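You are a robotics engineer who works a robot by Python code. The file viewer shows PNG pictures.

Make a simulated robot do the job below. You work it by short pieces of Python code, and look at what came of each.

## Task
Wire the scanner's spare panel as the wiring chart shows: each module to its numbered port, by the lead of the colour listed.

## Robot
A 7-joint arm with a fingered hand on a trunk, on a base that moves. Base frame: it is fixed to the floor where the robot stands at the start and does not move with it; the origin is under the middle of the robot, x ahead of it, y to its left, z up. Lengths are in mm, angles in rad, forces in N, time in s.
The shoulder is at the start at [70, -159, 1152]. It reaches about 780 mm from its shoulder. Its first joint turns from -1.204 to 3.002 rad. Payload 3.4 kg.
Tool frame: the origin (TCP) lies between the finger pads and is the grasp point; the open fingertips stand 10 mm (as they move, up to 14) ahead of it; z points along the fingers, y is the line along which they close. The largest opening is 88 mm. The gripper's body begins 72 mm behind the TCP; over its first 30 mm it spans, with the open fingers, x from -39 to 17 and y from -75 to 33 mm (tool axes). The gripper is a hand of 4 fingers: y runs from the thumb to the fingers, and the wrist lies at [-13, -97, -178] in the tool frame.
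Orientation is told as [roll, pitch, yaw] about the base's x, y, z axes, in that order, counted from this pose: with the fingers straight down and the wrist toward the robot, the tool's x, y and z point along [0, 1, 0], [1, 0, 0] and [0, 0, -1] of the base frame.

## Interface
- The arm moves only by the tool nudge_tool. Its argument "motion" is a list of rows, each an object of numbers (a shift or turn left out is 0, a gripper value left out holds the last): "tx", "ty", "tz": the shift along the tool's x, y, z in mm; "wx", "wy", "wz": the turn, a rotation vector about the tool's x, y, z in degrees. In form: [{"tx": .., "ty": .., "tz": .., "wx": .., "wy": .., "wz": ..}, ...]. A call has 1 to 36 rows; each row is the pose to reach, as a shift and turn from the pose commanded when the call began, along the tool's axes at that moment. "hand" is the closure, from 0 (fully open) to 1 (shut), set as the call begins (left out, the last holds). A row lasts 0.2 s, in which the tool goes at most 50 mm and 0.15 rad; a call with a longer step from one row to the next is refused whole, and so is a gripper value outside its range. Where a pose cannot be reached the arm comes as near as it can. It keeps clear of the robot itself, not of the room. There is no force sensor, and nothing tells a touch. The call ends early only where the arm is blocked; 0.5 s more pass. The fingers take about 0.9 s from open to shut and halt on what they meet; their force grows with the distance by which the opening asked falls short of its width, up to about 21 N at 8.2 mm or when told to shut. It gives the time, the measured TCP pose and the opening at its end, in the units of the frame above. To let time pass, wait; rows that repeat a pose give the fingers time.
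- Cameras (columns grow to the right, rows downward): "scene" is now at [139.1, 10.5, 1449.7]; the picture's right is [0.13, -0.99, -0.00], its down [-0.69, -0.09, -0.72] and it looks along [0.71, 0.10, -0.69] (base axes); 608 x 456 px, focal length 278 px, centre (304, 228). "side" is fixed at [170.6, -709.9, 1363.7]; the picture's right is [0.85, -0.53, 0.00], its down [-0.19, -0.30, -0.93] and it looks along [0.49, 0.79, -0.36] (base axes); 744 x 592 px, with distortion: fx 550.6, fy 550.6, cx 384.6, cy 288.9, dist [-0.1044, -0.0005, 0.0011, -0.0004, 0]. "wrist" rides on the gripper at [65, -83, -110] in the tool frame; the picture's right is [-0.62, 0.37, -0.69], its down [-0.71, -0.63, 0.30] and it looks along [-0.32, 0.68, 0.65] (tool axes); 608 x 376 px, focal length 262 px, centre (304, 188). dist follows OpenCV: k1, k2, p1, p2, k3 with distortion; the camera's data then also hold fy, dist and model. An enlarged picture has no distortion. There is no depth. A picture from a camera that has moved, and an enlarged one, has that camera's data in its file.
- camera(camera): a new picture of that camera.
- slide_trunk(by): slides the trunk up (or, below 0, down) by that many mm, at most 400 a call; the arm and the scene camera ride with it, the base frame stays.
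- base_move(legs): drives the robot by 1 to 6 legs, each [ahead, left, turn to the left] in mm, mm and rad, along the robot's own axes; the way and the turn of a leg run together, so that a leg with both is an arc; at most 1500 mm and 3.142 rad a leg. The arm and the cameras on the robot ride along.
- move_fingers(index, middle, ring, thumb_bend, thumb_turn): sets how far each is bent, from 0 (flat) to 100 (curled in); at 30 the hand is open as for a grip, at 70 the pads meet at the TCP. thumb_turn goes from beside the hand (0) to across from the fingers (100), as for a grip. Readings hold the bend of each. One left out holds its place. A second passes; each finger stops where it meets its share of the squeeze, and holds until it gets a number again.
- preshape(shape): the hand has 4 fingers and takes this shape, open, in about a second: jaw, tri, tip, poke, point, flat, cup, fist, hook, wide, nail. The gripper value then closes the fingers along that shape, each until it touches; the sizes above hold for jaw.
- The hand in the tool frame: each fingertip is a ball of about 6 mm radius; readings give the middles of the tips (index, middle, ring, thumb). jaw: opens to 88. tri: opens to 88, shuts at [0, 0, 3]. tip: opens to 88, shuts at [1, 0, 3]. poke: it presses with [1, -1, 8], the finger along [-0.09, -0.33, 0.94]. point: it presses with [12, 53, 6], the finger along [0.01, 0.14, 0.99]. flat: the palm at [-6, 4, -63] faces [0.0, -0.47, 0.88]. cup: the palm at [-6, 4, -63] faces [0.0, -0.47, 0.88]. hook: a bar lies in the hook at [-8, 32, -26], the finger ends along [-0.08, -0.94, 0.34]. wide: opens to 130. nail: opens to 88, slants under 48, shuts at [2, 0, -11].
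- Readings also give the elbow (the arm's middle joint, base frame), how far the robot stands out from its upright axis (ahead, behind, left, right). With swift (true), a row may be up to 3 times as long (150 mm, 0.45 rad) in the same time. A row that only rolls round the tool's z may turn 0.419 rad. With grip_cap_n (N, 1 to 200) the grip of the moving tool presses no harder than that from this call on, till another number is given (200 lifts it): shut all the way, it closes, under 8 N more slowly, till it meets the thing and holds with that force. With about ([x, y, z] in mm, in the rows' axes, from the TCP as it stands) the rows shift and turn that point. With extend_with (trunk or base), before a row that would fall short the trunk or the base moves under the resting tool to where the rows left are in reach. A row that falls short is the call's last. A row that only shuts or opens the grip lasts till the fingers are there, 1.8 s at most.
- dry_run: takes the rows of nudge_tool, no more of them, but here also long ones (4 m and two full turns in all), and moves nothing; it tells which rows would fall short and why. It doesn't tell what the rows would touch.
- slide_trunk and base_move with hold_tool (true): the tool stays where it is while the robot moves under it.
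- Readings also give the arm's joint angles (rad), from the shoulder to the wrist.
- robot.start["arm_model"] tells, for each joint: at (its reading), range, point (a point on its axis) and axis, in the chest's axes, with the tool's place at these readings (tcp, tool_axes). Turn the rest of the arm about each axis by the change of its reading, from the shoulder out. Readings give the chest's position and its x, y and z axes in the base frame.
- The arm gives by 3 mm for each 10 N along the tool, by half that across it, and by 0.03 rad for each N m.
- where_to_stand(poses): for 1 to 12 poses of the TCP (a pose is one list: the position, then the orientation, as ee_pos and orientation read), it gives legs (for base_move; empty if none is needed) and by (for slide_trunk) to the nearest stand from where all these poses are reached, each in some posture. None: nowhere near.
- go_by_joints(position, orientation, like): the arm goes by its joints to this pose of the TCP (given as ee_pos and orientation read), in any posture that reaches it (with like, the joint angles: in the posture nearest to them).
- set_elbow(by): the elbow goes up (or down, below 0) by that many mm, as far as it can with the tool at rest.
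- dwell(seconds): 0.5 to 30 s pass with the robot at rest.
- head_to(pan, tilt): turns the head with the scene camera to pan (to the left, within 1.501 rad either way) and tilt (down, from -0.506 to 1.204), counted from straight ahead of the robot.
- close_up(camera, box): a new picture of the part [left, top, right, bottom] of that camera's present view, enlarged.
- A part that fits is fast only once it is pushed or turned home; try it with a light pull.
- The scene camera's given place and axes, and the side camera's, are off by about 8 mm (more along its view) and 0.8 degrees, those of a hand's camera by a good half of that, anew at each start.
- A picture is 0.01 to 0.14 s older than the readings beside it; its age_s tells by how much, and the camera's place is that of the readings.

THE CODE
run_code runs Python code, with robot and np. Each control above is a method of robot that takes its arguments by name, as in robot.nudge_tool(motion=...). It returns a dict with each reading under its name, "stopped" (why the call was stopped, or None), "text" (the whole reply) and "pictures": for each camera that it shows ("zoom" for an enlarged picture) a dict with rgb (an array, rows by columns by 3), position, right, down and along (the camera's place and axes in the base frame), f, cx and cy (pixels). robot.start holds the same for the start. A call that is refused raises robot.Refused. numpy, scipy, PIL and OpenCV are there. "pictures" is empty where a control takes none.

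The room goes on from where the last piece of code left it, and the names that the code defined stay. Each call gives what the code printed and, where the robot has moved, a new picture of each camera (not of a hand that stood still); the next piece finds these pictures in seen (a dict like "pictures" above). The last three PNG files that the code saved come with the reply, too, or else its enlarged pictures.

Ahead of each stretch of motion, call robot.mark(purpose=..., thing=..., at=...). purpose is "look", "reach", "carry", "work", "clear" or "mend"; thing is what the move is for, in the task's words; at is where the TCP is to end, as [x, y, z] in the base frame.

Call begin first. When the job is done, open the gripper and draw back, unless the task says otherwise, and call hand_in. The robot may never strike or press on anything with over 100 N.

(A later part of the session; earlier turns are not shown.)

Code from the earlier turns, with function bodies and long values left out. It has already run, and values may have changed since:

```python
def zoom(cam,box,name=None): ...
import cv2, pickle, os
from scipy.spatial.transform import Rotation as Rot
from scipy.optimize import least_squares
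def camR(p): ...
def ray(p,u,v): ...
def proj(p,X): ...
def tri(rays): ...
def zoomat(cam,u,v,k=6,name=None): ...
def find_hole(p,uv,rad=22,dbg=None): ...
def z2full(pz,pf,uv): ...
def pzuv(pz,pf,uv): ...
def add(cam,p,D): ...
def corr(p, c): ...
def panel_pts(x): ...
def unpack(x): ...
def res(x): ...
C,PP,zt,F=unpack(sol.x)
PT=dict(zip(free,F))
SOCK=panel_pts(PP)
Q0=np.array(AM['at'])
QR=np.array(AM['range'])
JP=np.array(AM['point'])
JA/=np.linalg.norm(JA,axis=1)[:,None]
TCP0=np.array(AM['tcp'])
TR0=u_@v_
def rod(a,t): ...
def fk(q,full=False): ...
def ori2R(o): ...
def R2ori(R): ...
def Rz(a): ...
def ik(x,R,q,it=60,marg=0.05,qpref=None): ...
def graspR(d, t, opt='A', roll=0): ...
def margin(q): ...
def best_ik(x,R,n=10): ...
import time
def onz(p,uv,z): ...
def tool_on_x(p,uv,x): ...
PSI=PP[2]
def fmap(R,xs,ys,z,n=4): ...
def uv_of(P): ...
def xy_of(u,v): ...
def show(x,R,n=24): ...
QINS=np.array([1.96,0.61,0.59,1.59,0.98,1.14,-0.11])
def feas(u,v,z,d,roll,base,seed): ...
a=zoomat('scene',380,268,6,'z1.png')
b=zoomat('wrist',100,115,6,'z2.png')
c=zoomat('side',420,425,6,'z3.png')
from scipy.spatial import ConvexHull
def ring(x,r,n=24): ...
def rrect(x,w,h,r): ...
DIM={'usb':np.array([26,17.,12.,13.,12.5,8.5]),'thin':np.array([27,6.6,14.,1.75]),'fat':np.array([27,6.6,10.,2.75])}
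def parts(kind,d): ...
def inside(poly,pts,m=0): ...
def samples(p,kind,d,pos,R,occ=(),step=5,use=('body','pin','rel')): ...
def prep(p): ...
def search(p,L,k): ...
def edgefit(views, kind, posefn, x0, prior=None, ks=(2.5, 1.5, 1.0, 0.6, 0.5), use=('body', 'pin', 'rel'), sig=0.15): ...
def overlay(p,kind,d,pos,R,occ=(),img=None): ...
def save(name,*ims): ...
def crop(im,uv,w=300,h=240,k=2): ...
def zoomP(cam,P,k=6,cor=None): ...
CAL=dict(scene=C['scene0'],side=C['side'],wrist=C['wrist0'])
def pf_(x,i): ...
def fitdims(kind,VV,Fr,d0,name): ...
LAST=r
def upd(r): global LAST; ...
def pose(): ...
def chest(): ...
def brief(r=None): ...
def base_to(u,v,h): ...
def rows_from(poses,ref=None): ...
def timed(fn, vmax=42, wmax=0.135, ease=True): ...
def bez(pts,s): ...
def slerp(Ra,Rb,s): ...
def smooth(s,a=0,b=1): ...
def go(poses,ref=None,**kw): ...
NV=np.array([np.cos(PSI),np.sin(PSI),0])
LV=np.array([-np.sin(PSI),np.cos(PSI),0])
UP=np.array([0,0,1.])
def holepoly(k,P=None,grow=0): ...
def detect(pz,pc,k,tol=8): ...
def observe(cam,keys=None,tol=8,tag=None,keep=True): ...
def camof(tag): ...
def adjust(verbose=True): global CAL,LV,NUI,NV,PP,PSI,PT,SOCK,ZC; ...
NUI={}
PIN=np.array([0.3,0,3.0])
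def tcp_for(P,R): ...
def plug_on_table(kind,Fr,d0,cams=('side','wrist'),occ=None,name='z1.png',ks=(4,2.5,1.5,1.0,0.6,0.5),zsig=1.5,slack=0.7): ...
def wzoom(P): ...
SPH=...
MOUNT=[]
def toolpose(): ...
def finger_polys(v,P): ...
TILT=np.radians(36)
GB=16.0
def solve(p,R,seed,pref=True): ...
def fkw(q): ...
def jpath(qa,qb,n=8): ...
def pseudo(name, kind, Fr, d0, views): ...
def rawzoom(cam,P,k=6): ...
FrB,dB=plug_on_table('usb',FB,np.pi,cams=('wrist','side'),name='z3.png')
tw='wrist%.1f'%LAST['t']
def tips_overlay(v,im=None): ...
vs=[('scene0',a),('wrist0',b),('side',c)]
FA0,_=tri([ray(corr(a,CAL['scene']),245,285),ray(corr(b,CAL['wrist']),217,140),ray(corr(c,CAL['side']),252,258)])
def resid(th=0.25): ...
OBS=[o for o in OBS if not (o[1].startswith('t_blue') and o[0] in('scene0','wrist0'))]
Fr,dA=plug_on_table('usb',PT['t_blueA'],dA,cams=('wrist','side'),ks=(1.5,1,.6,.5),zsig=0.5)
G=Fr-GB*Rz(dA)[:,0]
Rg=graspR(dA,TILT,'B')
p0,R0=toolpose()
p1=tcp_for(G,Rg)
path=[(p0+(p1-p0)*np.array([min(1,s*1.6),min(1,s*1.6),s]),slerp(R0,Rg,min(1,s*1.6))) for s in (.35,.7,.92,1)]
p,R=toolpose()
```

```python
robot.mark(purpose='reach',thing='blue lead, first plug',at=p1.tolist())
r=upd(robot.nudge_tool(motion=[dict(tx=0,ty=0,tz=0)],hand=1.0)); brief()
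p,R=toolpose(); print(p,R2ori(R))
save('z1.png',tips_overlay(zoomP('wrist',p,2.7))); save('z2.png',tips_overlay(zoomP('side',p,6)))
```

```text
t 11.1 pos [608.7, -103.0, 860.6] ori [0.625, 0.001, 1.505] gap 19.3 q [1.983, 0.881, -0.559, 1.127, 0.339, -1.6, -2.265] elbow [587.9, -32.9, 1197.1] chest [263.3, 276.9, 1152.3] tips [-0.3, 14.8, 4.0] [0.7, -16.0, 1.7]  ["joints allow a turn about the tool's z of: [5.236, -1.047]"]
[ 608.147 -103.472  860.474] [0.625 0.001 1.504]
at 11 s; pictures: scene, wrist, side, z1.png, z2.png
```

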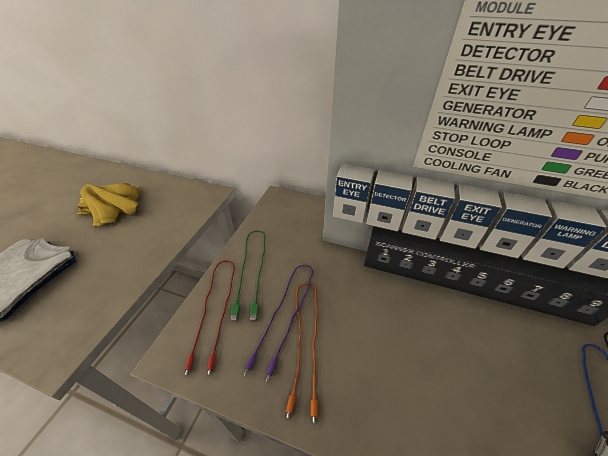

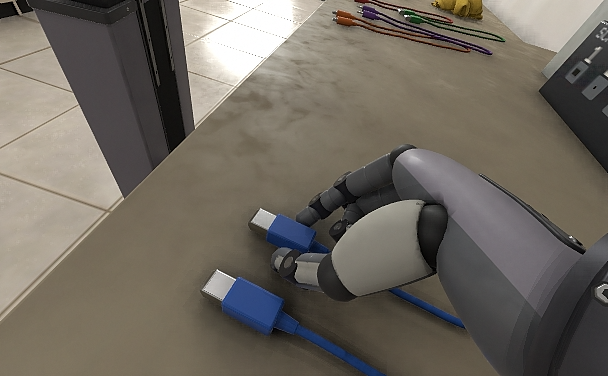

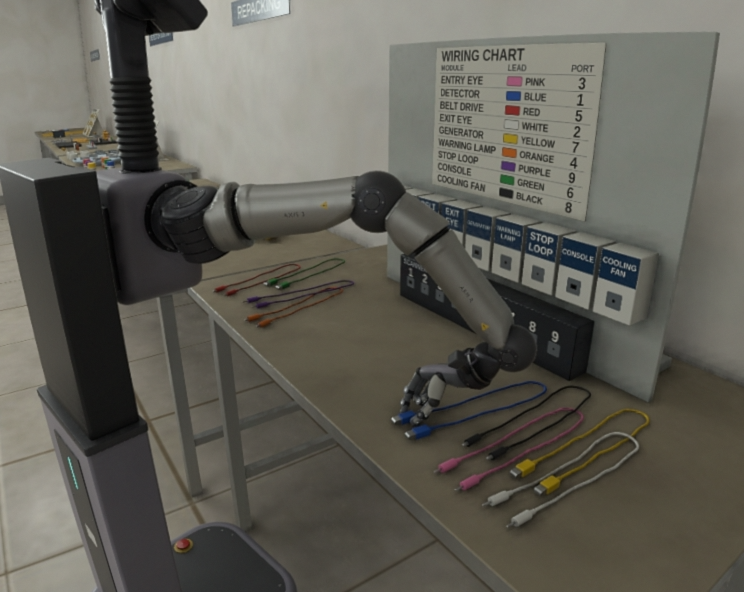

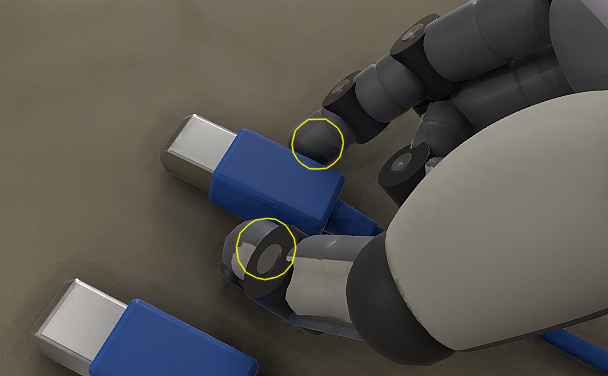

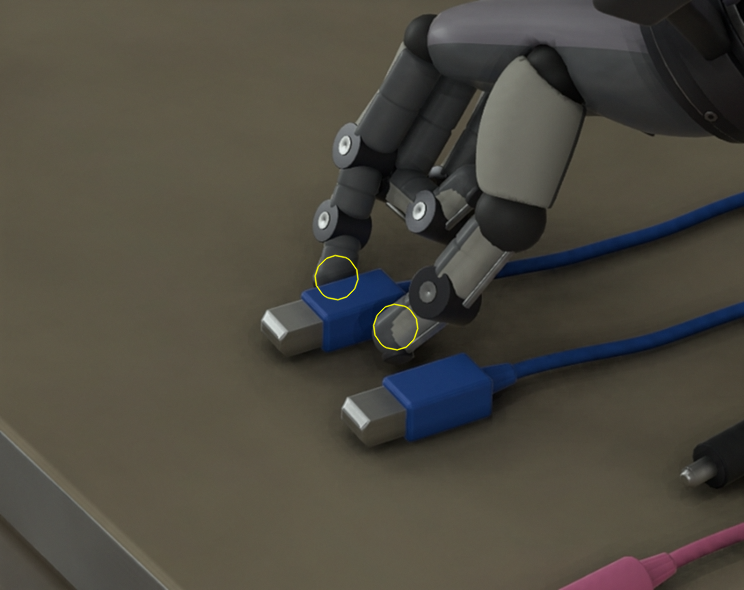

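```python
r=robot.camera(camera='wrist'); print(r['text']); 
p,R=toolpose()
save('z1.png',zoomP('wrist',p+R@PIN,5)['rgb']); v=zoomP('side',p,6); save('z2.png',crop(v['rgb'],proj(v,p+R@PIN),260,200,3))
print(R.T@(Fr-p))
```

```text
taken
[11.181  0.525 14.501]
at 11 s; pictures: z1.png, z2.png
```

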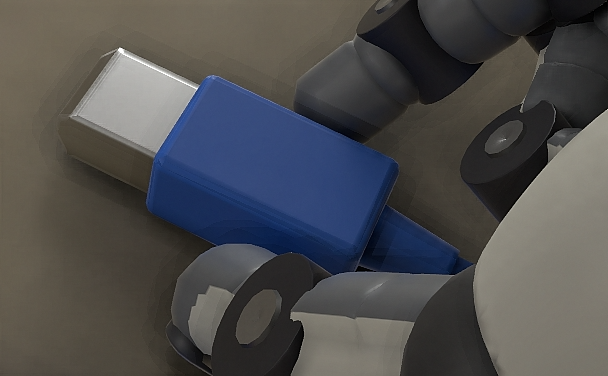

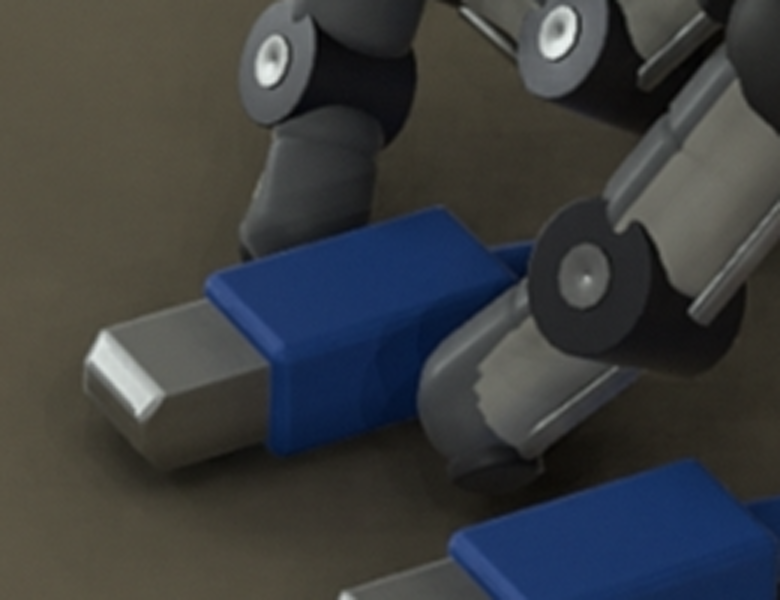

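```python
def rel(dw,R=None,fr=(1,),**kw):
    R=toolpose()[1] if R is None else R; s=R.T@np.array(dw,float)
    r=upd(robot.nudge_tool(motion=[dict(tx=float(s[0]*f),ty=float(s[1]*f),tz=float(s[2]*f)) for f in fr],**kw)); brief(); return r
robot.mark(purpose='mend',thing='blue lead, first plug',at=(p1+[0,0,2]).tolist())
rel([0,0,2.0],fr=(1,1),hand=1.0)
p,R=toolpose(); print(p,R2ori(R))
save('z1.png',zoomP('wrist',p+R@PIN,5)['rgb']); v=zoomP('side',p,6); save('z2.png',crop(v['rgb'],proj(v,p+R@PIN),260,200,3))
```

```text
t 12.2 pos [610.2, -104.2, 861.8] ori [0.625, 0.001, 1.505] gap 12.1 q [1.988, 0.88, -0.562, 1.131, 0.337, -1.6, -2.265] elbow [589.5, -32.3, 1199.3] chest [263.5, 276.8, 1152.3] tips [0.6, 10.4, 2.1] [-0.1, -12.2, 1.8]  ["joints allow a turn about the tool's z of: [5.236, -1.047]"]
[ 608.885 -103.839  860.818] [ 0.626 -0.     1.504]
at 12 s; pictures: scene, wrist, side, z1.png, z2.png
```

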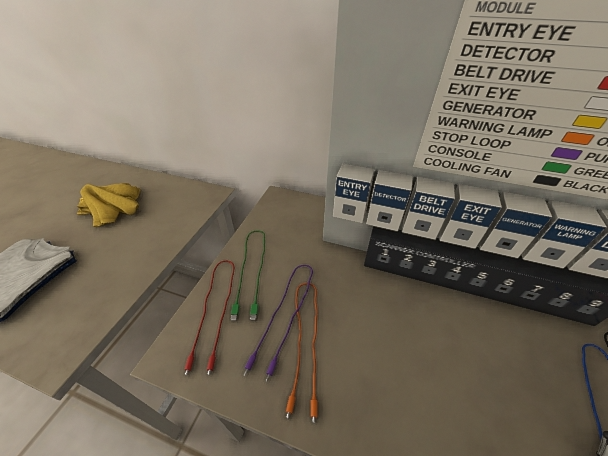

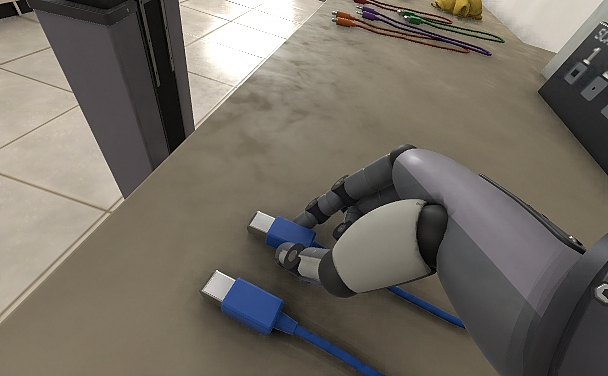

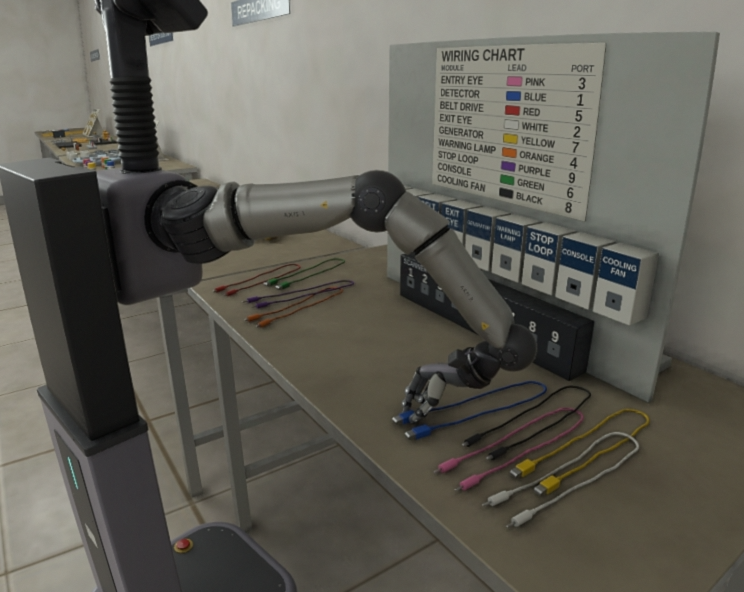

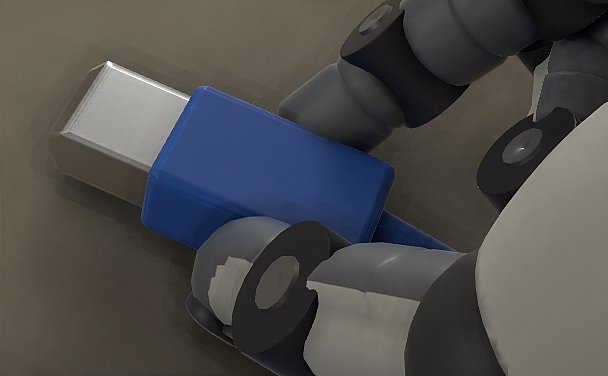

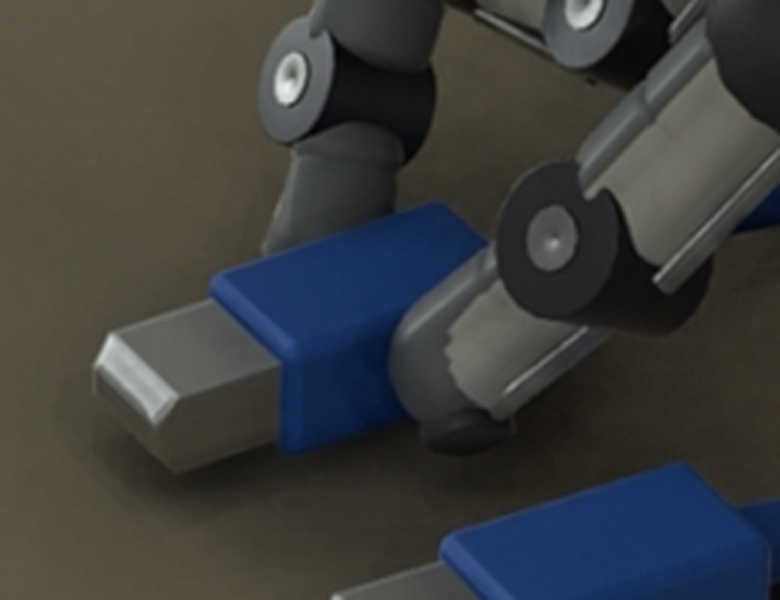

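```python
def nominal_inhand(t_=None):
    t_=TILT if t_ is None else t_
    Rh=graspR(0,t_,'B').T   # plug axes in the tool frame
    return PIN+GB*Rh[:,0]-2.5*Rh[:,2],Rh
def inhand(kind,H0,cams=('wrist','side'),name='z1.png',ks=(3,2,1.2,.8,.5,.4),slack=0.8,extra=None,rsig=0.25,use=('body','pin','rel')):
    p,R=toolpose(); P=p+R@H0[0]; D=R@H0[1][:,0]
    V=[zoomP(c_,P-6*D,k=6 if c_!='wrist' else 4.2) for c_ in cams]
    V=[(v,list(finger_polys(v,P-10*D))+(extra(v) if extra else [])) for v in V]; n=len(V)
    def hp(x): return H0[0]+x[:3],H0[1]@Rot.from_rotvec(x[3:6]).as_matrix()
    def pf_(x,i):
        a_,b_=hp(x); return p+R@a_+([0,0,0] if i==0 else (x[6+2*(i-1)]*V[i][0]['right']+x[7+2*(i-1)]*V[i][0]['down'])),R@b_,DIM[kind]
    x,sd,rms,m=edgefit(V,kind,pf_,np.zeros(6+2*(n-1)),prior=lambda x:np.r_[x[:3]/4,x[3]/(rsig if kind=='usb' else .01),x[4:6]/rsig,x[6:]/slack],ks=ks,use=use)
    H=hp(x); Rn=nominal_inhand()[1]; ang=np.degrees(Rot.from_matrix(Rn.T@H[1]).as_rotvec())
    tips=np.array(LAST['fingertips']); 
    print('inhand',H[0],'roll,pitch,yaw',ang.round(1),'index,thumb in plug',(H[1].T@(tips[0]-H[0])).round(1),(H[1].T@(tips[3]-H[0])).round(1),'slack',x[6:].round(2),'sd',sd[:3].round(2),np.degrees(sd[3:6]).round(1),'rms %.2f'%rms,m)
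    ims=[]
    for i,(v,oc) in enumerate(V):
        im=overlay(v,kind,DIM[kind],*pf_(x,i)[:2],occ=oc)
        ims.append(im if cams[i]=='wrist' else crop(im,proj(v,P-4*D),250,188,2))
    save(name,*ims); inhand.last=(V,x,pf_); return H
H=inhand('usb',nominal_inhand())
def plugpose(d=0,roll=0,pitch=0):  # plug axes in the base frame, d from the panel's normal
    return Rz(PSI+d)@rod(np.array([0,1.,0]),pitch)@rod(np.array([1.,0,0]),roll)
def tool_for_plug(P,Rp,H): R=Rp@H[1].T; return np.array(P)-R@H[0],R
def yawpath(Ra,Rb,s,cw=True):
    # turn about the vertical the given way round, and blend the rest
    da,db=Ra@[np.cos(TILT),0,np.sin(TILT)],Rb@[np.cos(TILT),0,np.sin(TILT)]
    a=np.arctan2(da[1],da[0]); b=np.arctan2(db[1],db[0]); a=(a+1.0)%(2*np.pi)-1.0; b=(b+1.0)%(2*np.pi)-1.0
    return Rz(a+(b-a)*s)@slerp(Rz(-a)@Ra,Rz(-b)@Rb,s)
p0,R0=toolpose(); p1,R1=tool_for_plug(SOCK['P1']-NV*(13.5+14),plugpose(),H)
def track(path,q=None,pref=False):
    q=np.array(LAST['joint angles']) if q is None else q; Q=[]
    for p,R in path:
        q,e=solve(p,R,q,pref); Q.append(np.r_[q,e])
    return np.array(Q)
fn=lambda s:(bez([p0,p0+[0,0,110],p1-NV*190+[0,0,90],p1-NV*70+[0,0,15],p1],s),yawpath(R0,R1,smooth(s,.06,.9)))
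path=timed(fn); print(len(path)); print(track(path)[::2].round(2)); print(robot.dry_run(motion=rows_from(path,(p0,R0)))['text'])
```

```text
inhand [12.168 -1.897 14.726] roll,pitch,yaw [ 0.7 -0.7  3. ] index,thumb in plug [-17.4 -11.4   3.8] [-16.9  11.2   3.3] slack [ 0.43 -1.75] sd [0.12 0.17 0.24] [0.6 0.2 0.2] rms 0.54 155
27
[[ 2.08  0.84 -0.63  1.19  0.33 -1.61 -2.26  0.  ]
 [ 2.33  0.7  -0.75  1.49  0.47 -1.52 -2.11  0.  ]
 [ 2.46  0.62 -0.8   1.71  0.66 -1.38 -1.99  0.  ]
 [ 2.57  0.54 -0.82  1.92  0.85 -1.22 -1.91  0.  ]
 [ 2.67  0.49 -0.81  2.13  1.09 -1.03 -1.89  0.  ]
 [ 2.78  0.47 -0.75  2.32  1.4  -0.81 -1.95  0.  ]
 [ 2.89  0.56 -0.62  2.46  1.92 -0.56 -2.24  0.02]
 [ 2.85  0.74 -0.37  2.46  2.81 -0.49 -2.89  0.1 ]
 [ 2.48 -0.35 -0.28  2.46  2.81 -0.81 -1.65  0.12]
 [ 2.63 -0.35 -0.23  2.46  2.81 -0.57 -1.47  0.2 ]
 [ 2.66 -0.35 -0.15  2.29  2.81 -0.19 -1.22  0.33]
 [ 2.57 -0.35 -0.09  2.    2.81  0.26 -0.93  0.4 ]
 [ 2.24 -0.34  0.24  1.67  1.99  0.97  0.21  0.  ]
 [ 2.11 -0.31  0.19  1.47  1.99  1.01  0.11  0.  ]]
would fall short: row 14, 15, 16, 17, 18, 19, 20, 21, 22, 23, 24, 25, 26, 27 (row 14: joint 4 at its end (1 is at the shoulder); short by 12.0 mm and 0.087 rad; another posture of the arm reaches the last pose; with extend_with the robot looks for a place from which the rows are in reach)
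fingertips at the last pose, as now bent (base frame): [[852.0, 301.0, 905.0], [818.0, 314.0, 938.0], [802.0, 317.0, 936.0], [850.0, 323.0, 905.0]]
at 12 s; pictures: scene, wrist, side, z1.png
```

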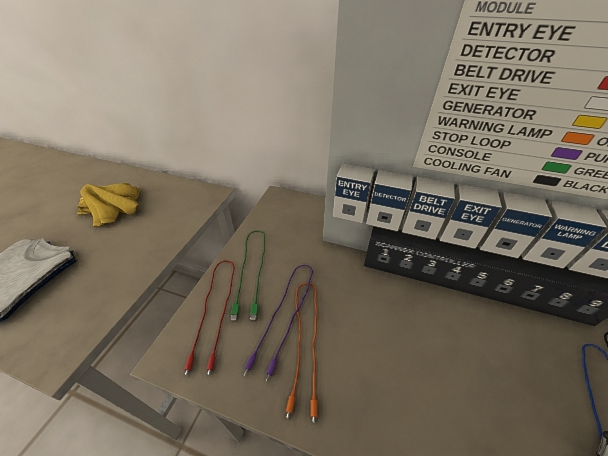

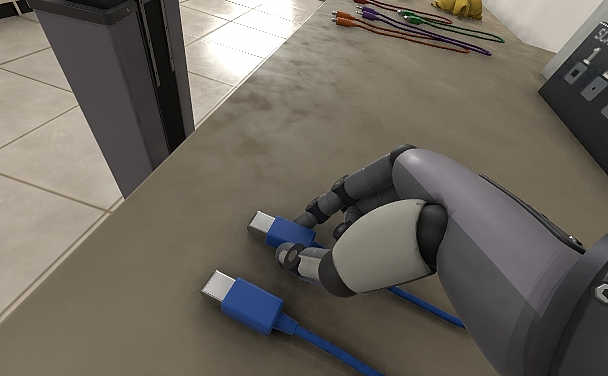

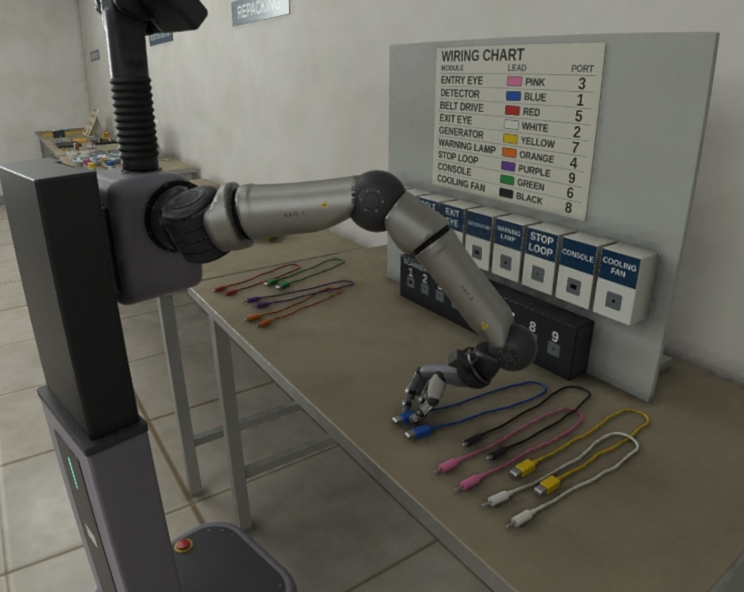

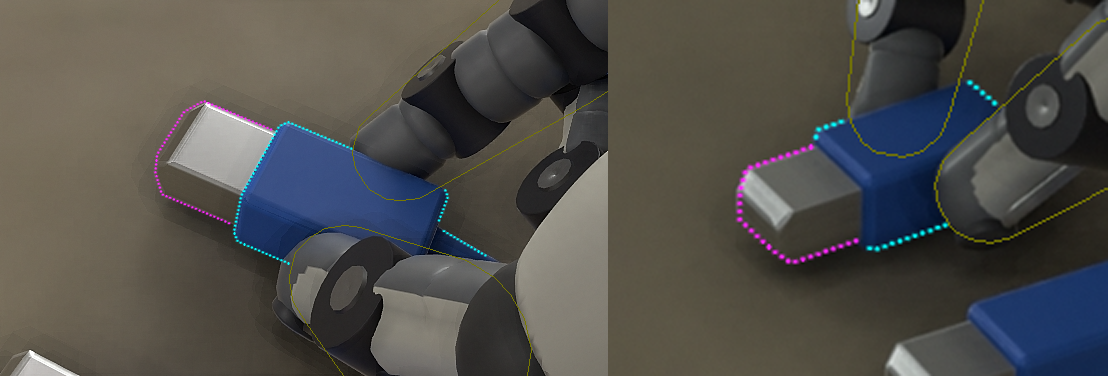

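```python
def finger_polys(v,P):
    p,R=toolpose(); tips=np.array(LAST['fingertips']); out=[]
    for tip,j in ((tips[0],np.array([2,(25+tips[0][1])/2+6,-24])),(tips[3],np.array([0,(-33+tips[3][1])/2-3,-22]))):
        X=p+np.r_[tip+SPH*7.8,j+SPH*10.5]@R.T
        if np.linalg.norm(p+R@tip-v['position'])>np.linalg.norm(np.array(P)-v['position'])+4: continue
        if ((X-v['position'])@v['along']).min()<10: continue
        uv=proj(v,X); out.append(uv[ConvexHull(uv).vertices])
    return out
qa,e=solve(p0+[0,0,70],R0,LAST['joint angles'],False); qb,e2=solve(p1-NV*40+[0,0,15],R1,QINS); print(qa,e,qb,e2,margin(qb))
jpath(qa,qb,10)
```

```text
[ 2.241  0.799 -0.747  1.236  0.301 -1.681 -2.251] 7.77035545909301e-06 [2.036 0.086 0.648 1.665 1.521 1.436 0.295] 4.5415031824433165e-07 0.487632122033539
  tcp uvz [-312. -183.] 931.0 plugdir [-1.    0.07 -0.  ] wrist [-211. -294.] 1068.0 cam [-309. -279.] 1074.0 elbow [-339. -101.] 1248.0
  tcp uvz [-235. -150.] 896.0 plugdir [-0.96  0.24 -0.15] wrist [-171. -245.] 1064.0 cam [-265. -212.] 1055.0 elbow [-325.  -82.] 1253.0
  tcp uvz [-158. -106.] 876.0 plugdir [-0.84  0.45 -0.3 ] wrist [-137. -189.] 1060.0 cam [-217. -135.] 1035.0 elbow [-313.  -62.] 1257.0
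  tcp uvz [-89. -55.] 868.0 plugdir [-0.63  0.66 -0.4 ] wrist [-110. -128.] 1056.0 cam [-168.  -54.] 1022.0 elbow [-302.  -41.] 1260.0
  tcp uvz [-32.  -2.] 869.0 plugdir [-0.34  0.84 -0.43] wrist [-93. -63.] 1053.0 cam [-119.   25.] 1016.0 elbow [-293.  -19.] 1263.0
  tcp uvz [ 7. 51.] 875.0 plugdir [-0.01  0.92 -0.38] wrist [-84.   4.] 1050.0 cam [-77.  99.] 1018.0 elbow [-285.    4.] 1264.0
  tcp uvz [27. 98.] 881.0 plugdir [ 0.33  0.9  -0.3 ] wrist [-86.  73.] 1048.0 cam [-45. 161.] 1025.0 elbow [-280.   28.] 1264.0
  tcp uvz [ 26. 139.] 887.0 plugdir [ 0.62  0.76 -0.21] wrist [-99. 141.] 1047.0 cam [-30. 211.] 1033.0 elbow [-276.   52.] 1264.0
  tcp uvz [  5. 171.] 893.0 plugdir [ 0.84  0.53 -0.14] wrist [-121.  205.] 1048.0 cam [-33. 251.] 1041.0 elbow [-274.   76.] 1262.0
  tcp uvz [-34. 197.] 902.0 plugdir [ 0.96  0.26 -0.08] wrist [-154.  266.] 1050.0 cam [-55. 284.] 1049.0 elbow [-274.   99.] 1260.0
  tcp uvz [-86. 215.] 919.0 plugdir [ 1.    0.01 -0.01] wrist [-194.  320.] 1056.0 cam [-95. 312.] 1062.0 elbow [-276.  123.] 1258.0
at 12 s; pictures: none, as the robot has not moved
```

```python
from scipy.interpolate import CubicSpline
def fkb(Q):
    n=len(Q); R=np.tile(np.eye(3),(n,1,1)); t_=np.zeros((n,3)); P=[]
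    for i in range(7):
        p=R@JP[i]+t_; a=R@JA[i]; P.append(p)
        Ri=Rot.from_rotvec(a*(Q[:,i]-Q0[i])[:,None]).as_matrix(); R=Ri@R; t_=np.einsum('nij,nj->ni',Ri,t_-p)+p
    c,A=chest(); return c+(R@TCP0+t_)@A.T,A@R@TR0,c+np.stack(P,1)@A.T
BODY=np.array([[26,0,23,6],[0,0,3,14],[-22,12,-30,18],[72,-95,-122,24],[-13,-97,-178,50],[-13,-62,-128,50],[-10,5,-75,32],[-30,0,-14,6]],float)
def plan(pa,Ra,pb,Rb,seed,dz=70,du=110,anchor=None,alen=400,N=13,lift=60,app=None,qa=None,wz=1.,verbose=True,zend=None):
    qa=np.array(LAST['joint angles']) if qa is None else qa
    qa,_=solve(pa,Ra,qa,False); qb,e=solve(pb,Rb,seed)
    if e>2e-3: print('END OUT OF REACH',e)
    S=np.linspace(0,1,N); S2=np.linspace(0,1,41); B=CubicSpline(S,np.eye(N),bc_type='natural')(S2)
    def clear(x,R):
        X=x[:,None]+np.einsum('nij,kj->nki',R,BODY[:,:3]); return X[...,2]-BODY[:,3]-(ZC-6),-((X-np.r_[PP[:2],0])@NV)-BODY[:,3]
    za,ua=clear(pa[None],Ra[None]); zb,ub=clear(pb[None],Rb[None])
    def rs(v):
        Q=B@np.r_[qa[None],v.reshape(-1,7)]; x,R,P=fkb(Q); z,u=clear(x,R)
        da=np.linalg.norm((x-pa)[:,:2],axis=1)[:,None]; db=np.linalg.norm((x-pb)[:,:2],axis=1)[:,None]
        ra=np.linalg.norm(Q-Q[0],axis=1)[:,None]; rb=np.linalg.norm(Q-Q[-1],axis=1)[:,None]
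        zmin=np.minimum(dz,np.minimum(za-1+da*2.5+ra*60,zb-1+db*(2.5 if zb.min()<40 else .35)+rb*(60 if zb.min()<40 else 0)))
        la=np.linalg.norm((x-pa)@np.c_[LV,UP],axis=1)[:,None]; lb=np.linalg.norm((x-pb)@np.c_[LV,UP],axis=1)[:,None]
        umin=np.minimum(du,np.minimum(ua-1+la*3+ra*60,ub-1+lb*3+rb*60))
        w=Rot.from_matrix(R[1:]@R[:-1].transpose(0,2,1)).as_rotvec()
        r=[np.diff(Q,axis=0).ravel()*3,np.diff(Q,2,axis=0).ravel()*25,np.diff(x,axis=0).ravel()*.022,np.diff(x,2,axis=0).ravel()*.12,w.ravel()*5,
           np.maximum(zmin-z,0).ravel()*.15,np.maximum(umin-u,0).ravel()*.15,np.maximum(0.3-np.minimum(Q-QR[:,0],QR[:,1]-Q),0).ravel()*4,
           (x[-1]-pb)*2,Rot.from_matrix(R[-1]@Rb.T).as_rotvec()*300,np.maximum(x[:,2]-max(pa[2],pb[2],ZC+dz)-45,0)*.05*wz,(Q[-1]-qb)*.5]
        if anchor is not None: r.append(np.maximum(np.linalg.norm(x-anchor,axis=1)-np.maximum(alen,np.linalg.norm(pa-anchor)+2-da[:,0]*.5),0)*.3)
        return np.concatenate(r)
    v0=(qa+(qb-qa)*S[1:,None]).ravel(); s=least_squares(rs,v0,max_nfev=60,x_scale=1.0)
    cs=CubicSpline(S,np.r_[qa[None],s.x.reshape(-1,7)],bc_type='natural')
    S3=np.linspace(0,1,201); x,R,P=fkb(cs(S3))
    ea=Rot.from_matrix(Ra@R[0].T).as_rotvec(); eb=Rot.from_matrix(Rb@R[-1].T).as_rotvec(); xa,xb=pa-x[0],pb-x[-1]
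    def fn(s_):
        x,R,_=fkb(cs([s_])); return x[0]+xa*(1-s_)+xb*s_,Rot.from_rotvec(ea*(1-s_)+eb*s_).as_matrix()@R[0]
    path=timed(fn); z,u=clear(np.array([p for p,_ in path]),np.array([R for _,R in path]))
    if verbose:
        print('rows',len(path),'cost %.1f'%s.cost,'q end',cs(1).round(2),'min margin %.2f'%min(margin(q) for q in cs(S3)))
        for i in list(range(0,len(path),max(1,len(path)//8)))+[len(path)-1]:
            p,R=path[i]; print('  ',i,uv_of(p).round(),p[2].round(),'dir',(R@nominal_inhand()[1][:,0]).round(2),'clear z %.0f u %.0f'%(z[i].min(),u[i].min()),'' if anchor is None else 'cable %.0f'%np.linalg.norm(p-anchor))
    plan.q=cs(S3); return path
t0=time.time(); path=plan(p0,R0,p1,R1,QINS); print(time.time()-t0); print(plan.q[::25].round(2))
print(robot.dry_run(motion=rows_from(path,(p0,R0)))['text'])
```

```text
rows 32 cost 36.7 q end [ 2.04 -0.1   0.42  1.47  1.71  1.22  0.18] min margin 0.22
   0 [-307. -179.] 884.0 dir [-0.99  0.13  0.01] clear z 18 u 163 
   4 [-271. -116.] 963.0 dir [-0.85  0.52  0.1 ] clear z 97 u 197 
   8 [-206.    1.] 952.0 dir [-0.53  0.77  0.36] clear z 79 u 149 
   12 [-162.  102.] 943.0 dir [-0.13  0.94  0.33] clear z 71 u 113 
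   16 [-156.  160.] 949.0 dir [ 0.2   0.98 -0.03] clear z 83 u 114 
   20 [-176.  192.] 961.0 dir [ 0.52  0.78 -0.35] clear z 90 u 151 
   24 [-216.  202.] 970.0 dir [ 0.83  0.44 -0.35] clear z 99 u 181 
   28 [-124.  215.] 927.0 dir [ 0.99  0.11 -0.13] clear z 60 u 84 
   31 [-46. 215.] 904.0 dir [ 1.    0.01 -0.01] clear z 38 u 6 
7.331597566604614
[[ 1.97  0.89 -0.55  1.11  0.34 -1.61 -2.26]
 [ 2.46  0.95 -0.75  1.28  0.47 -1.73 -1.97]
 [ 2.66  1.06 -0.68  1.55  0.67 -1.46 -1.71]
 [ 2.68  1.06 -0.47  1.86  0.86 -0.91 -1.47]
 [ 2.67  0.87 -0.16  2.12  1.07 -0.21 -1.15]
 [ 2.62  0.53  0.23  2.25  1.3   0.49 -0.7 ]
 [ 2.55  0.17  0.57  2.3   1.53  1.08 -0.24]
 [ 2.41 -0.05  0.67  2.2   1.69  1.41  0.08]
 [ 2.04 -0.1   0.42  1.47  1.71  1.22  0.18]]
every row is in reach
fingertips at the last pose, as now bent (base frame): [[852.0, 301.0, 905.0], [818.0, 314.0, 938.0], [802.0, 317.0, 936.0], [850.0, 323.0, 905.0]]
at 12 s; pictures: scene, wrist, side
```

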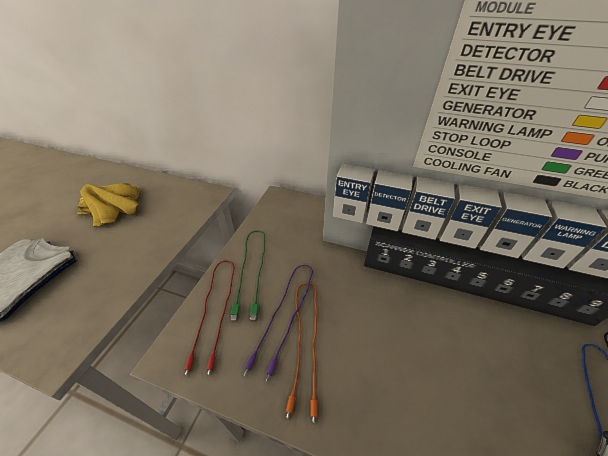

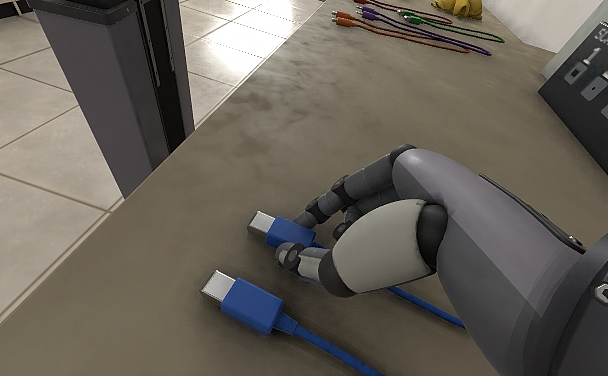

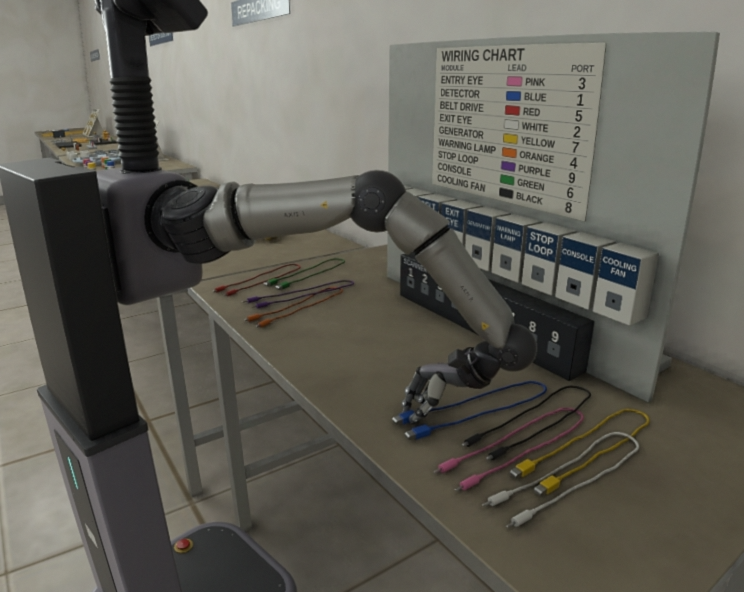

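```python
def timed(fn,vmax=44,wmax=0.142,ease=True):
    S=np.linspace(0,1,201); PS=[fn(s) for s in S]
    c=np.r_[0,np.cumsum([max(np.linalg.norm(b[0]-a[0])/vmax,Rot.from_matrix(a[1].T@b[1]).magnitude()/wmax,1e-9) for a,b in zip(PS,PS[1:])])]
    n=max(1,int(np.ceil(c[-1]+(2.7 if ease and c[-1]>2.3 else 0))))
    w=np.ones(n)
    if ease and c[-1]>2.3: w[:2]=.25,.65; w[-3:]=.75,.45,.2
    k=np.cumsum(w)/w.sum()*c[-1]
    return [fn(float(np.interp(x,c,S))) for x in k]
path=plan(p0,R0,p1,R1,QINS,verbose=False); d=robot.dry_run(motion=rows_from(path,(p0,R0))); print(len(path),d['text'])
if 'every row' in d['text']:
    robot.mark(purpose='carry',thing='blue lead to port 1',at=p1.tolist())
    go(path,ref=(p0,R0))
    p,R=toolpose(); print(p-p1)
    if LAST['finger_gap']>6: H=inhand('usb',H)
```

```text
31 every row is in reach
fingertips at the last pose, as now bent (base frame): [[852.0, 301.0, 905.0], [818.0, 314.0, 938.0], [802.0, 317.0, 936.0], [850.0, 323.0, 905.0]]
t 19.9 pos [849.3, 311.5, 906.7] ori [0.617, -0.014, -1.56] gap 11.4 q [2.03, -0.061, 0.468, 1.477, 1.665, 1.258, 0.185] elbow [616.1, 236.6, 1252.7] chest [264.3, 278.6, 1150.7] tips [0.6, 10.4, 2.1] [0.6, -12.0, 1.8]  ["joints allow a turn about the tool's z of: [3.84, -3.316]"]
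   err [0.4  1.12 2.4 ] [-0.13 -0.01  0.01]
[-1.193 -0.076  2.069]
inhand [13.068 -1.487 13.935] roll,pitch,yaw [ 0.8 -5.2  2.3] index,thumb in plug [-17.2 -11.2   4. ] [-16.5  11.2   3.9] slack [-0.71 -0.98] sd [0.11 0.16 0.22] [1.1 0.2 0.2] rms 0.74 142
at 20 s; pictures: scene, wrist, side, z1.png
```

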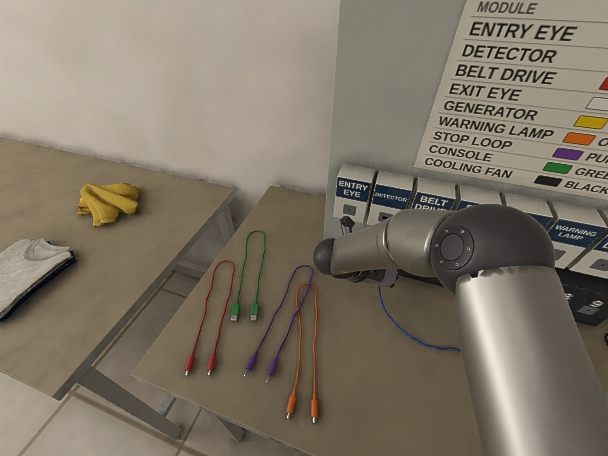

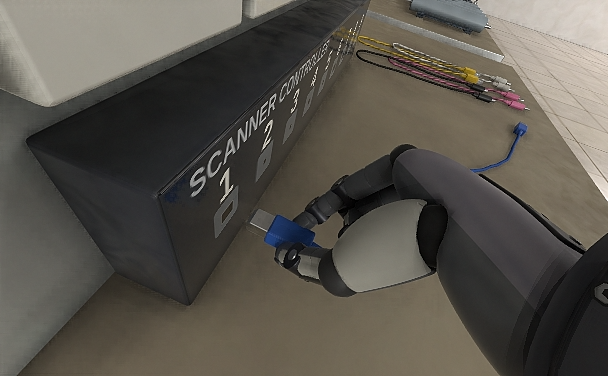

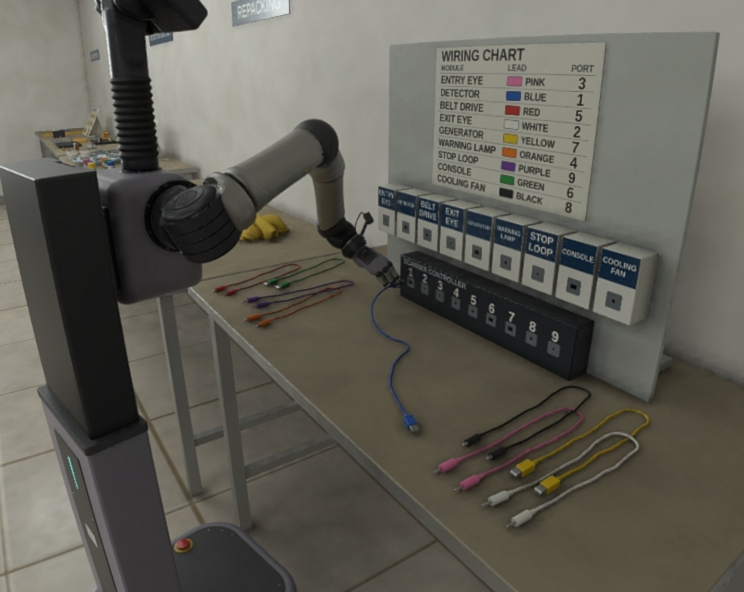

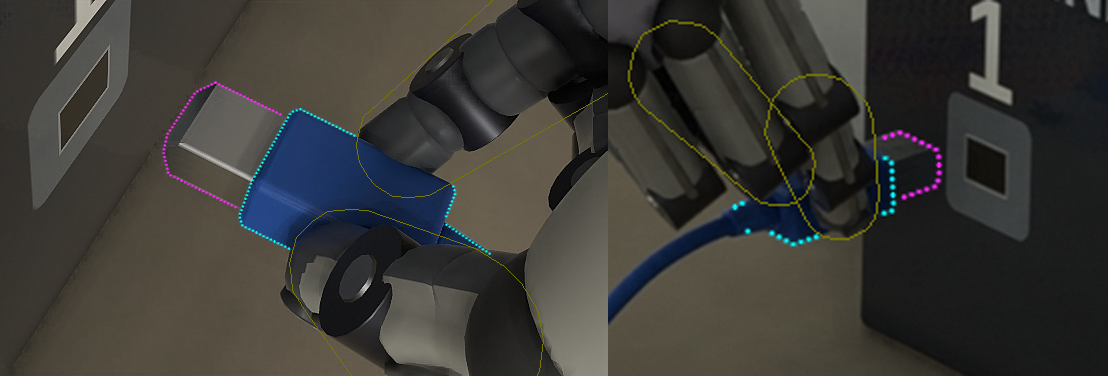

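```python
def tagnow(cam): return cam if cam=='side' else '%s%.1f'%(cam,LAST['t'])
def calnow(cam): return CAL[cam]+NUI.get(tagnow(cam),0)
def zoomP(cam,P,k=6):
    pf=robot.camera(camera=cam)['pictures'][cam]; cor=calnow(cam)
    uv=proj(corr(pf,cor),P); q=corr(zoomat(cam,uv[0],uv[1],k),cor); q['cam']=cam; return q
def toolpose():
    w=robot.camera(camera='wrist')['pictures']['wrist']; p,R=pose()
    key=round(LAST['t'],1)
    if MOUNT[-1][0]!=key: MOUNT.append((key,R.T@(w['position']-p),R.T@camR(w)))
    mp=np.mean([m[1] for m in MOUNT],0); mR=Rot.from_matrix(np.array([m[2] for m in MOUNT])).mean().as_matrix()
    w=corr(w,NUI.get(tagnow('wrist'),np.zeros(6)))
    Rt=camR(w)@mR.T; return w['position']-Rt@mp,Rt
def finger_polys(v,P):
    p,R=toolpose(); tips=np.array(LAST['fingertips']); out=[]; cy=(R.T@(v['position']-p)); cy=cy[1]/np.linalg.norm(cy)
    L=[]
    if cy>-0.3: L+=[(tips[0],np.array([2,(25+tips[0][1])/2+6,-24])),(np.array([-26,22,-31.]),np.array([-24,-2,-30.])),(np.array([-10,24,-28.]),np.array([-9,0,-27.]))]
    if cy<0.3: L+=[(tips[3],np.array([0,(-33+tips[3][1])/2-3,-22])),(np.array([0,-30,-30.]),np.array([3,-38,-55.]))]
    for tip,j in L:
        X=p+np.r_[tip+SPH*7.8,j+SPH*10.5]@R.T
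        if ((X-v['position'])@v['along']).min()<10: continue
        uv=proj(v,X); out.append(uv[ConvexHull(uv).vertices])
    return out
g=observe('wrist',tol=5); adjust()
print(np.array([m[1] for m in MOUNT]).round(2))
H=inhand('usb',H,ks=(1.5,1,.6,.4,.4))
def report(k,H,kind):
    p,R=toolpose(); Pp=p+R@H[0]; Rp=R@H[1]; Ls=DIM[kind][3 if kind=='usb' else 2]; tip=Pp+Ls*Rp[:,0]; B=plugpose()
    e=B.T@(tip-SOCK[k]); dv=B.T@Rp[:,0]; yv=B.T@Rp[:,1]
    print('tip from socket (in,left,up)',e.round(2),'face',(B.T@(Pp-SOCK[k])).round(2),'yaw left %.1f pitch up %.1f roll %.1f'%(np.degrees(np.arctan2(dv[1],dv[0])),np.degrees(np.arcsin(dv[2])),np.degrees(np.arctan2(yv[2],yv[1]))))
    return e
e=report('P1',H,'usb')
def holeview(k,name='z2.png',cams=('wrist','side')):
    ims=[]
    for c_ in cams:
        v=zoomP(c_,SOCK[k]-NV*5,6); im=v['rgb'].copy(); uv=proj(v,holepoly(k,grow=0.9))
        cv2.polylines(im,[((uv-.5)*8).astype(np.int32)],True,(255,255,0),1,cv2.LINE_AA,3)
        ims.append(im if c_=='wrist' else crop(im,proj(v,SOCK[k]-NV*8),200,125,3))
    save(name,*ims)
holeview('P1')
```

```text
wrist19.9 saw ['P1', 'P2', 'P3', 'P4', 'P7', 'P8']
cost 25.3 324 max 3.5
{'scene': array([ 2.984, -0.295, 12.962, -0.002,  0.001, -0.   ]), 'side': array([ 5.298, -1.323, -5.331, -0.004,  0.005, -0.007]), 'wrist': array([-3.06 , -1.797, -1.084, -0.007, -0.001, -0.001])}
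sd wrist [0.801 0.855 1.134 0.001 0.001 0.002]
[ 908.372   98.316    0.063   80.008   54.001 1031.201  899.206   -0.015   -0.011] 855.6034623433487 [0.502 0.609 0.001 0.04  0.029 1.446 1.459 0.203 0.066 1.389]
wrist0 [-0.343  0.067  0.115] [-1.234 -0.605 -0.185]
wrist19.9 [-0.026  0.043 -0.043] [ 0.791  0.198 -0.175]
wrist4.5 [0.135 0.103 0.024] [-0.404  0.07   0.819]
wrist8.7 [-0.001 -0.35  -0.132] [-0.496  0.03  -0.701]
[[  63.72  -83.79 -109.66]
 [  65.27  -83.22 -109.21]
 [  64.36  -83.59 -109.77]
 [  65.1   -84.29 -108.79]
 [  65.18  -84.4  -108.74]
 [  65.16  -83.75 -107.27]
 [  62.72  -82.48 -109.83]]
inhand [12.717 -1.539 14.098] roll,pitch,yaw [ 0.8 -6.   2.5] index,thumb in plug [-17.  -11.1   4.5] [-16.2  11.2   4.4] slack [-0.7  -1.28] sd [0.11 0.16 0.21] [1.  0.2 0.2] rms 0.61 152
tip from socket (in,left,up) [-14.9   -0.08   4.43] face [-28.34   0.01   3.14] yaw left -0.4 pitch up 5.5 roll -0.2
at 20 s; pictures: z1.png, z2.png
```

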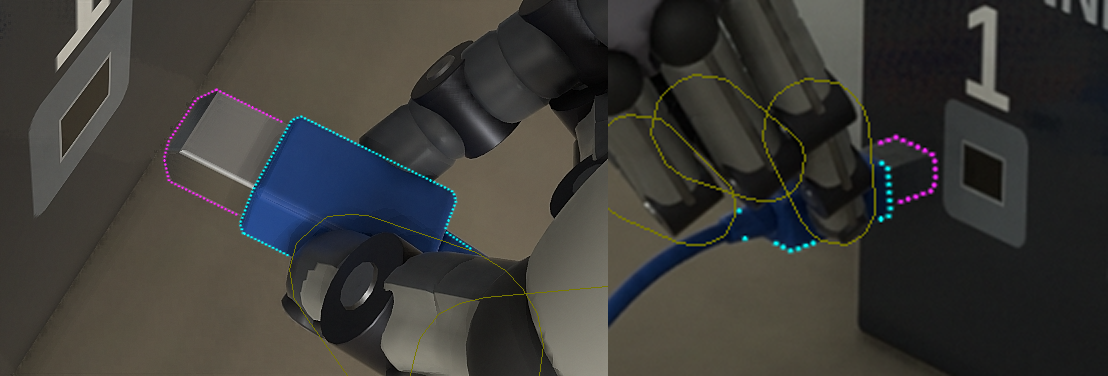

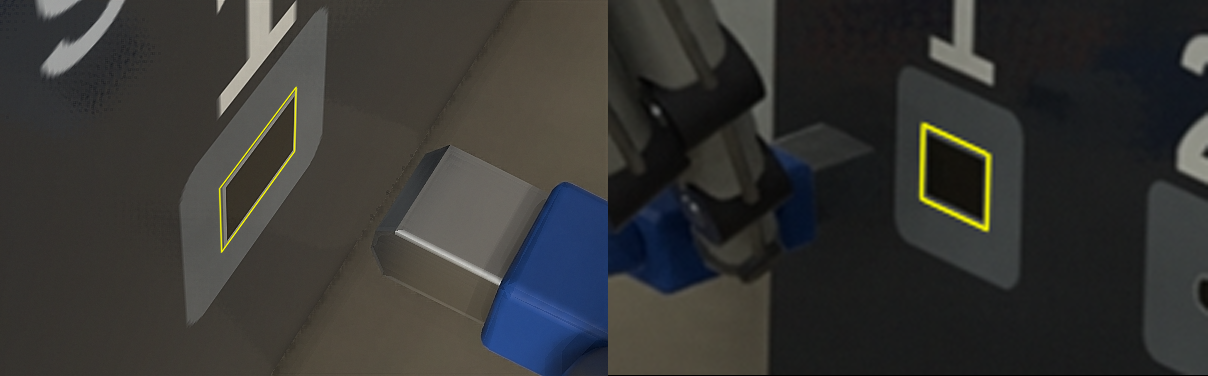

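```python
MP=np.array([64.7,-83.3,-109.5]); MR=Rot.from_matrix(np.array([m[2] for m in MOUNT])).mean().as_matrix()
def toolpose():
    w=robot.camera(camera='wrist')['pictures']['wrist']; w=corr(w,NUI.get(tagnow('wrist'),np.zeros(6)))
    Rt=camR(w)@MR.T; return w['position']-Rt@MP,Rt
def inhand(kind,H0,cams=('wrist','side'),name='z1.png',ks=(3,2,1.2,.8,.5,.4),slack=0.25,extra=None,rsig=0.25,use=('body','pin','rel'),dsig=0.02,ssig=0.01,psig=4):
    p,R=toolpose(); P=p+R@H0[0]; D=R@H0[1][:,0]; nd=len(DIM[kind])
    V=[zoomP(c_,P-6*D,k=6 if c_!='wrist' else 4.2) for c_ in cams]
    V=[(v,list(finger_polys(v,P-10*D))+(extra(v) if extra else [])) for v in V]; n=len(V); o=7+nd
    def hp(x): return H0[0]+x[:3],H0[1]@Rot.from_rotvec(x[3:6]).as_matrix()
    def pf_(x,i):
        a_,b_=hp(x); return p+R@a_+([0,0,0] if i==0 else (x[o+2*(i-1)]*V[i][0]['right']+x[o+1+2*(i-1)]*V[i][0]['down'])),R@b_,DIM[kind]*(1+x[6])+x[7:o]
    x,sd,rms,m=edgefit(V,kind,pf_,np.zeros(o+2*(n-1)),prior=lambda x:np.r_[x[:3]/psig,x[3]/(rsig if kind=='usb' else .01),x[4:6]/rsig,x[6]/ssig,x[7:o]/dsig,x[o:]/slack],ks=ks,use=use)
    H=hp(x); Rn=nominal_inhand()[1]; ang=np.degrees(Rot.from_matrix(Rn.T@H[1]).as_rotvec())
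    tips=np.array(LAST['fingertips']); inhand.dims=pf_(x,0)[2]
    print('inhand',H[0].round(2),'roll,pitch,yaw',ang.round(1),'index,thumb in plug',(H[1].T@(tips[0]-H[0])).round(1),(H[1].T@(tips[3]-H[0])).round(1),'slack',x[o:].round(2),'sd',sd[:3].round(2),np.degrees(sd[3:6]).round(1),'rms %.2f'%rms,m,'dims',inhand.dims.round(2))
    ims=[]
    for i,(v,oc) in enumerate(V):
        pos,Rr,dd=pf_(x,i); im=overlay(v,kind,dd,pos,Rr,occ=oc)
        ims.append(im if cams[i]=='wrist' else crop(im,proj(v,P-4*D),200,125,3))
    save(name,*ims); inhand.last=(V,x,pf_); return H
H=inhand('usb',H,ks=(1.5,1,.6,.4,.4),dsig=0.3,ssig=0.02,slack=0.2); e=report('P1',H,'usb')
resid(0.5)
```

```text
inhand [13.77 -2.11 12.62] roll,pitch,yaw [ 2.  -6.5  3. ] index,thumb in plug [-17.2 -11.6   3.1] [-16.3  10.8   2.5] slack [-0.08 -0.01] sd [0.09 0.11 0.16] [1.  0.2 0.2] rms 0.49 163 dims [25.76 14.79 11.53 12.93 11.77  8.05]
tip from socket (in,left,up) [-15.01   0.81   5.8 ] face [-28.44   0.81   4.4 ] yaw left -0.0 pitch up 6.0 roll 1.0
scene0 t_blackA [-0.21  0.6 ]
scene0 r_pinkA [ 0.47 -0.64]
scene0 r_whiteA [ 0.33 -0.51]
scene0 r_whiteB [ 0.06 -0.72]
scene0 t_redB [-0.24  0.93]
scene0 t_orangeA [-0.44  0.37]
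scene0 t_orangeB [-0.09  0.55]
side t_redB [ 0.57 -0.23]
wrist19.9 P7 [-0.18  0.74]
at 20 s; pictures: z1.png
```

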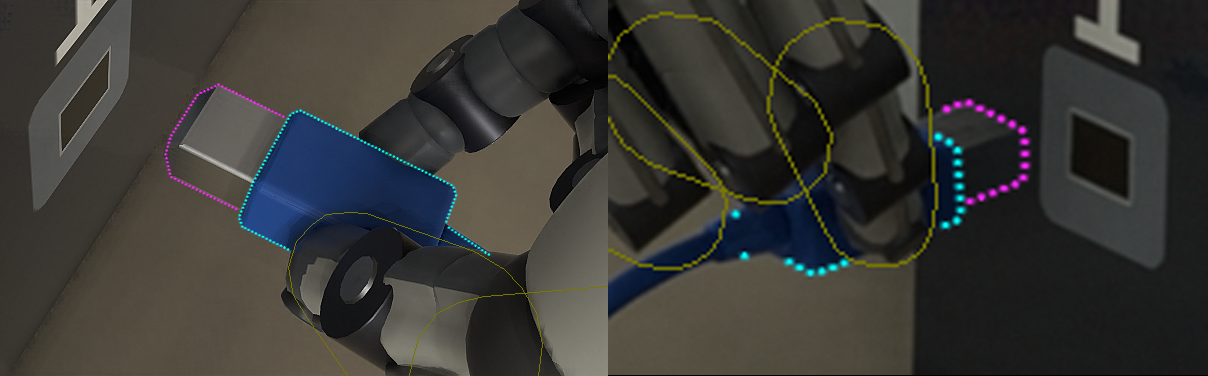

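```python
DIM['usb']=inhand.dims.copy()
def cambox():
    w=corr(robot.camera(camera='wrist')['pictures']['wrist'],calnow('wrist')); Rw=camR(w)
    return np.array([w['position']+Rw@[a_*CB[0],b_*CB[1],c_] for a_ in(-1,1) for b_ in(-1,1) for c_ in(CB[2],CB[3])])
CB=(13,13,-4,-26)
X=cambox(); print('forward of the face',((X-SOCK['P1'])@NV).round(1))
ims=[]
for c_ in ('side','scene'):
    v=zoomP(c_,X.mean(0),6); im=v['rgb'].copy(); uv=proj(v,X)
    for i in range(8):
        for j in range(i):
            if bin(i^j).count('1')==1: cv2.line(im,tuple(uv[i].astype(int).tolist()),tuple(uv[j].astype(int).tolist()),(255,255,0),1)
    ims.append(crop(im,uv.mean(0),300,260,2))
save('z1.png',*ims)
```

```text
forward of the face [-33.5 -35.2 -43.2 -44.9 -57.5 -59.2 -67.2 -69. ]
at 20 s; pictures: z1.png
```

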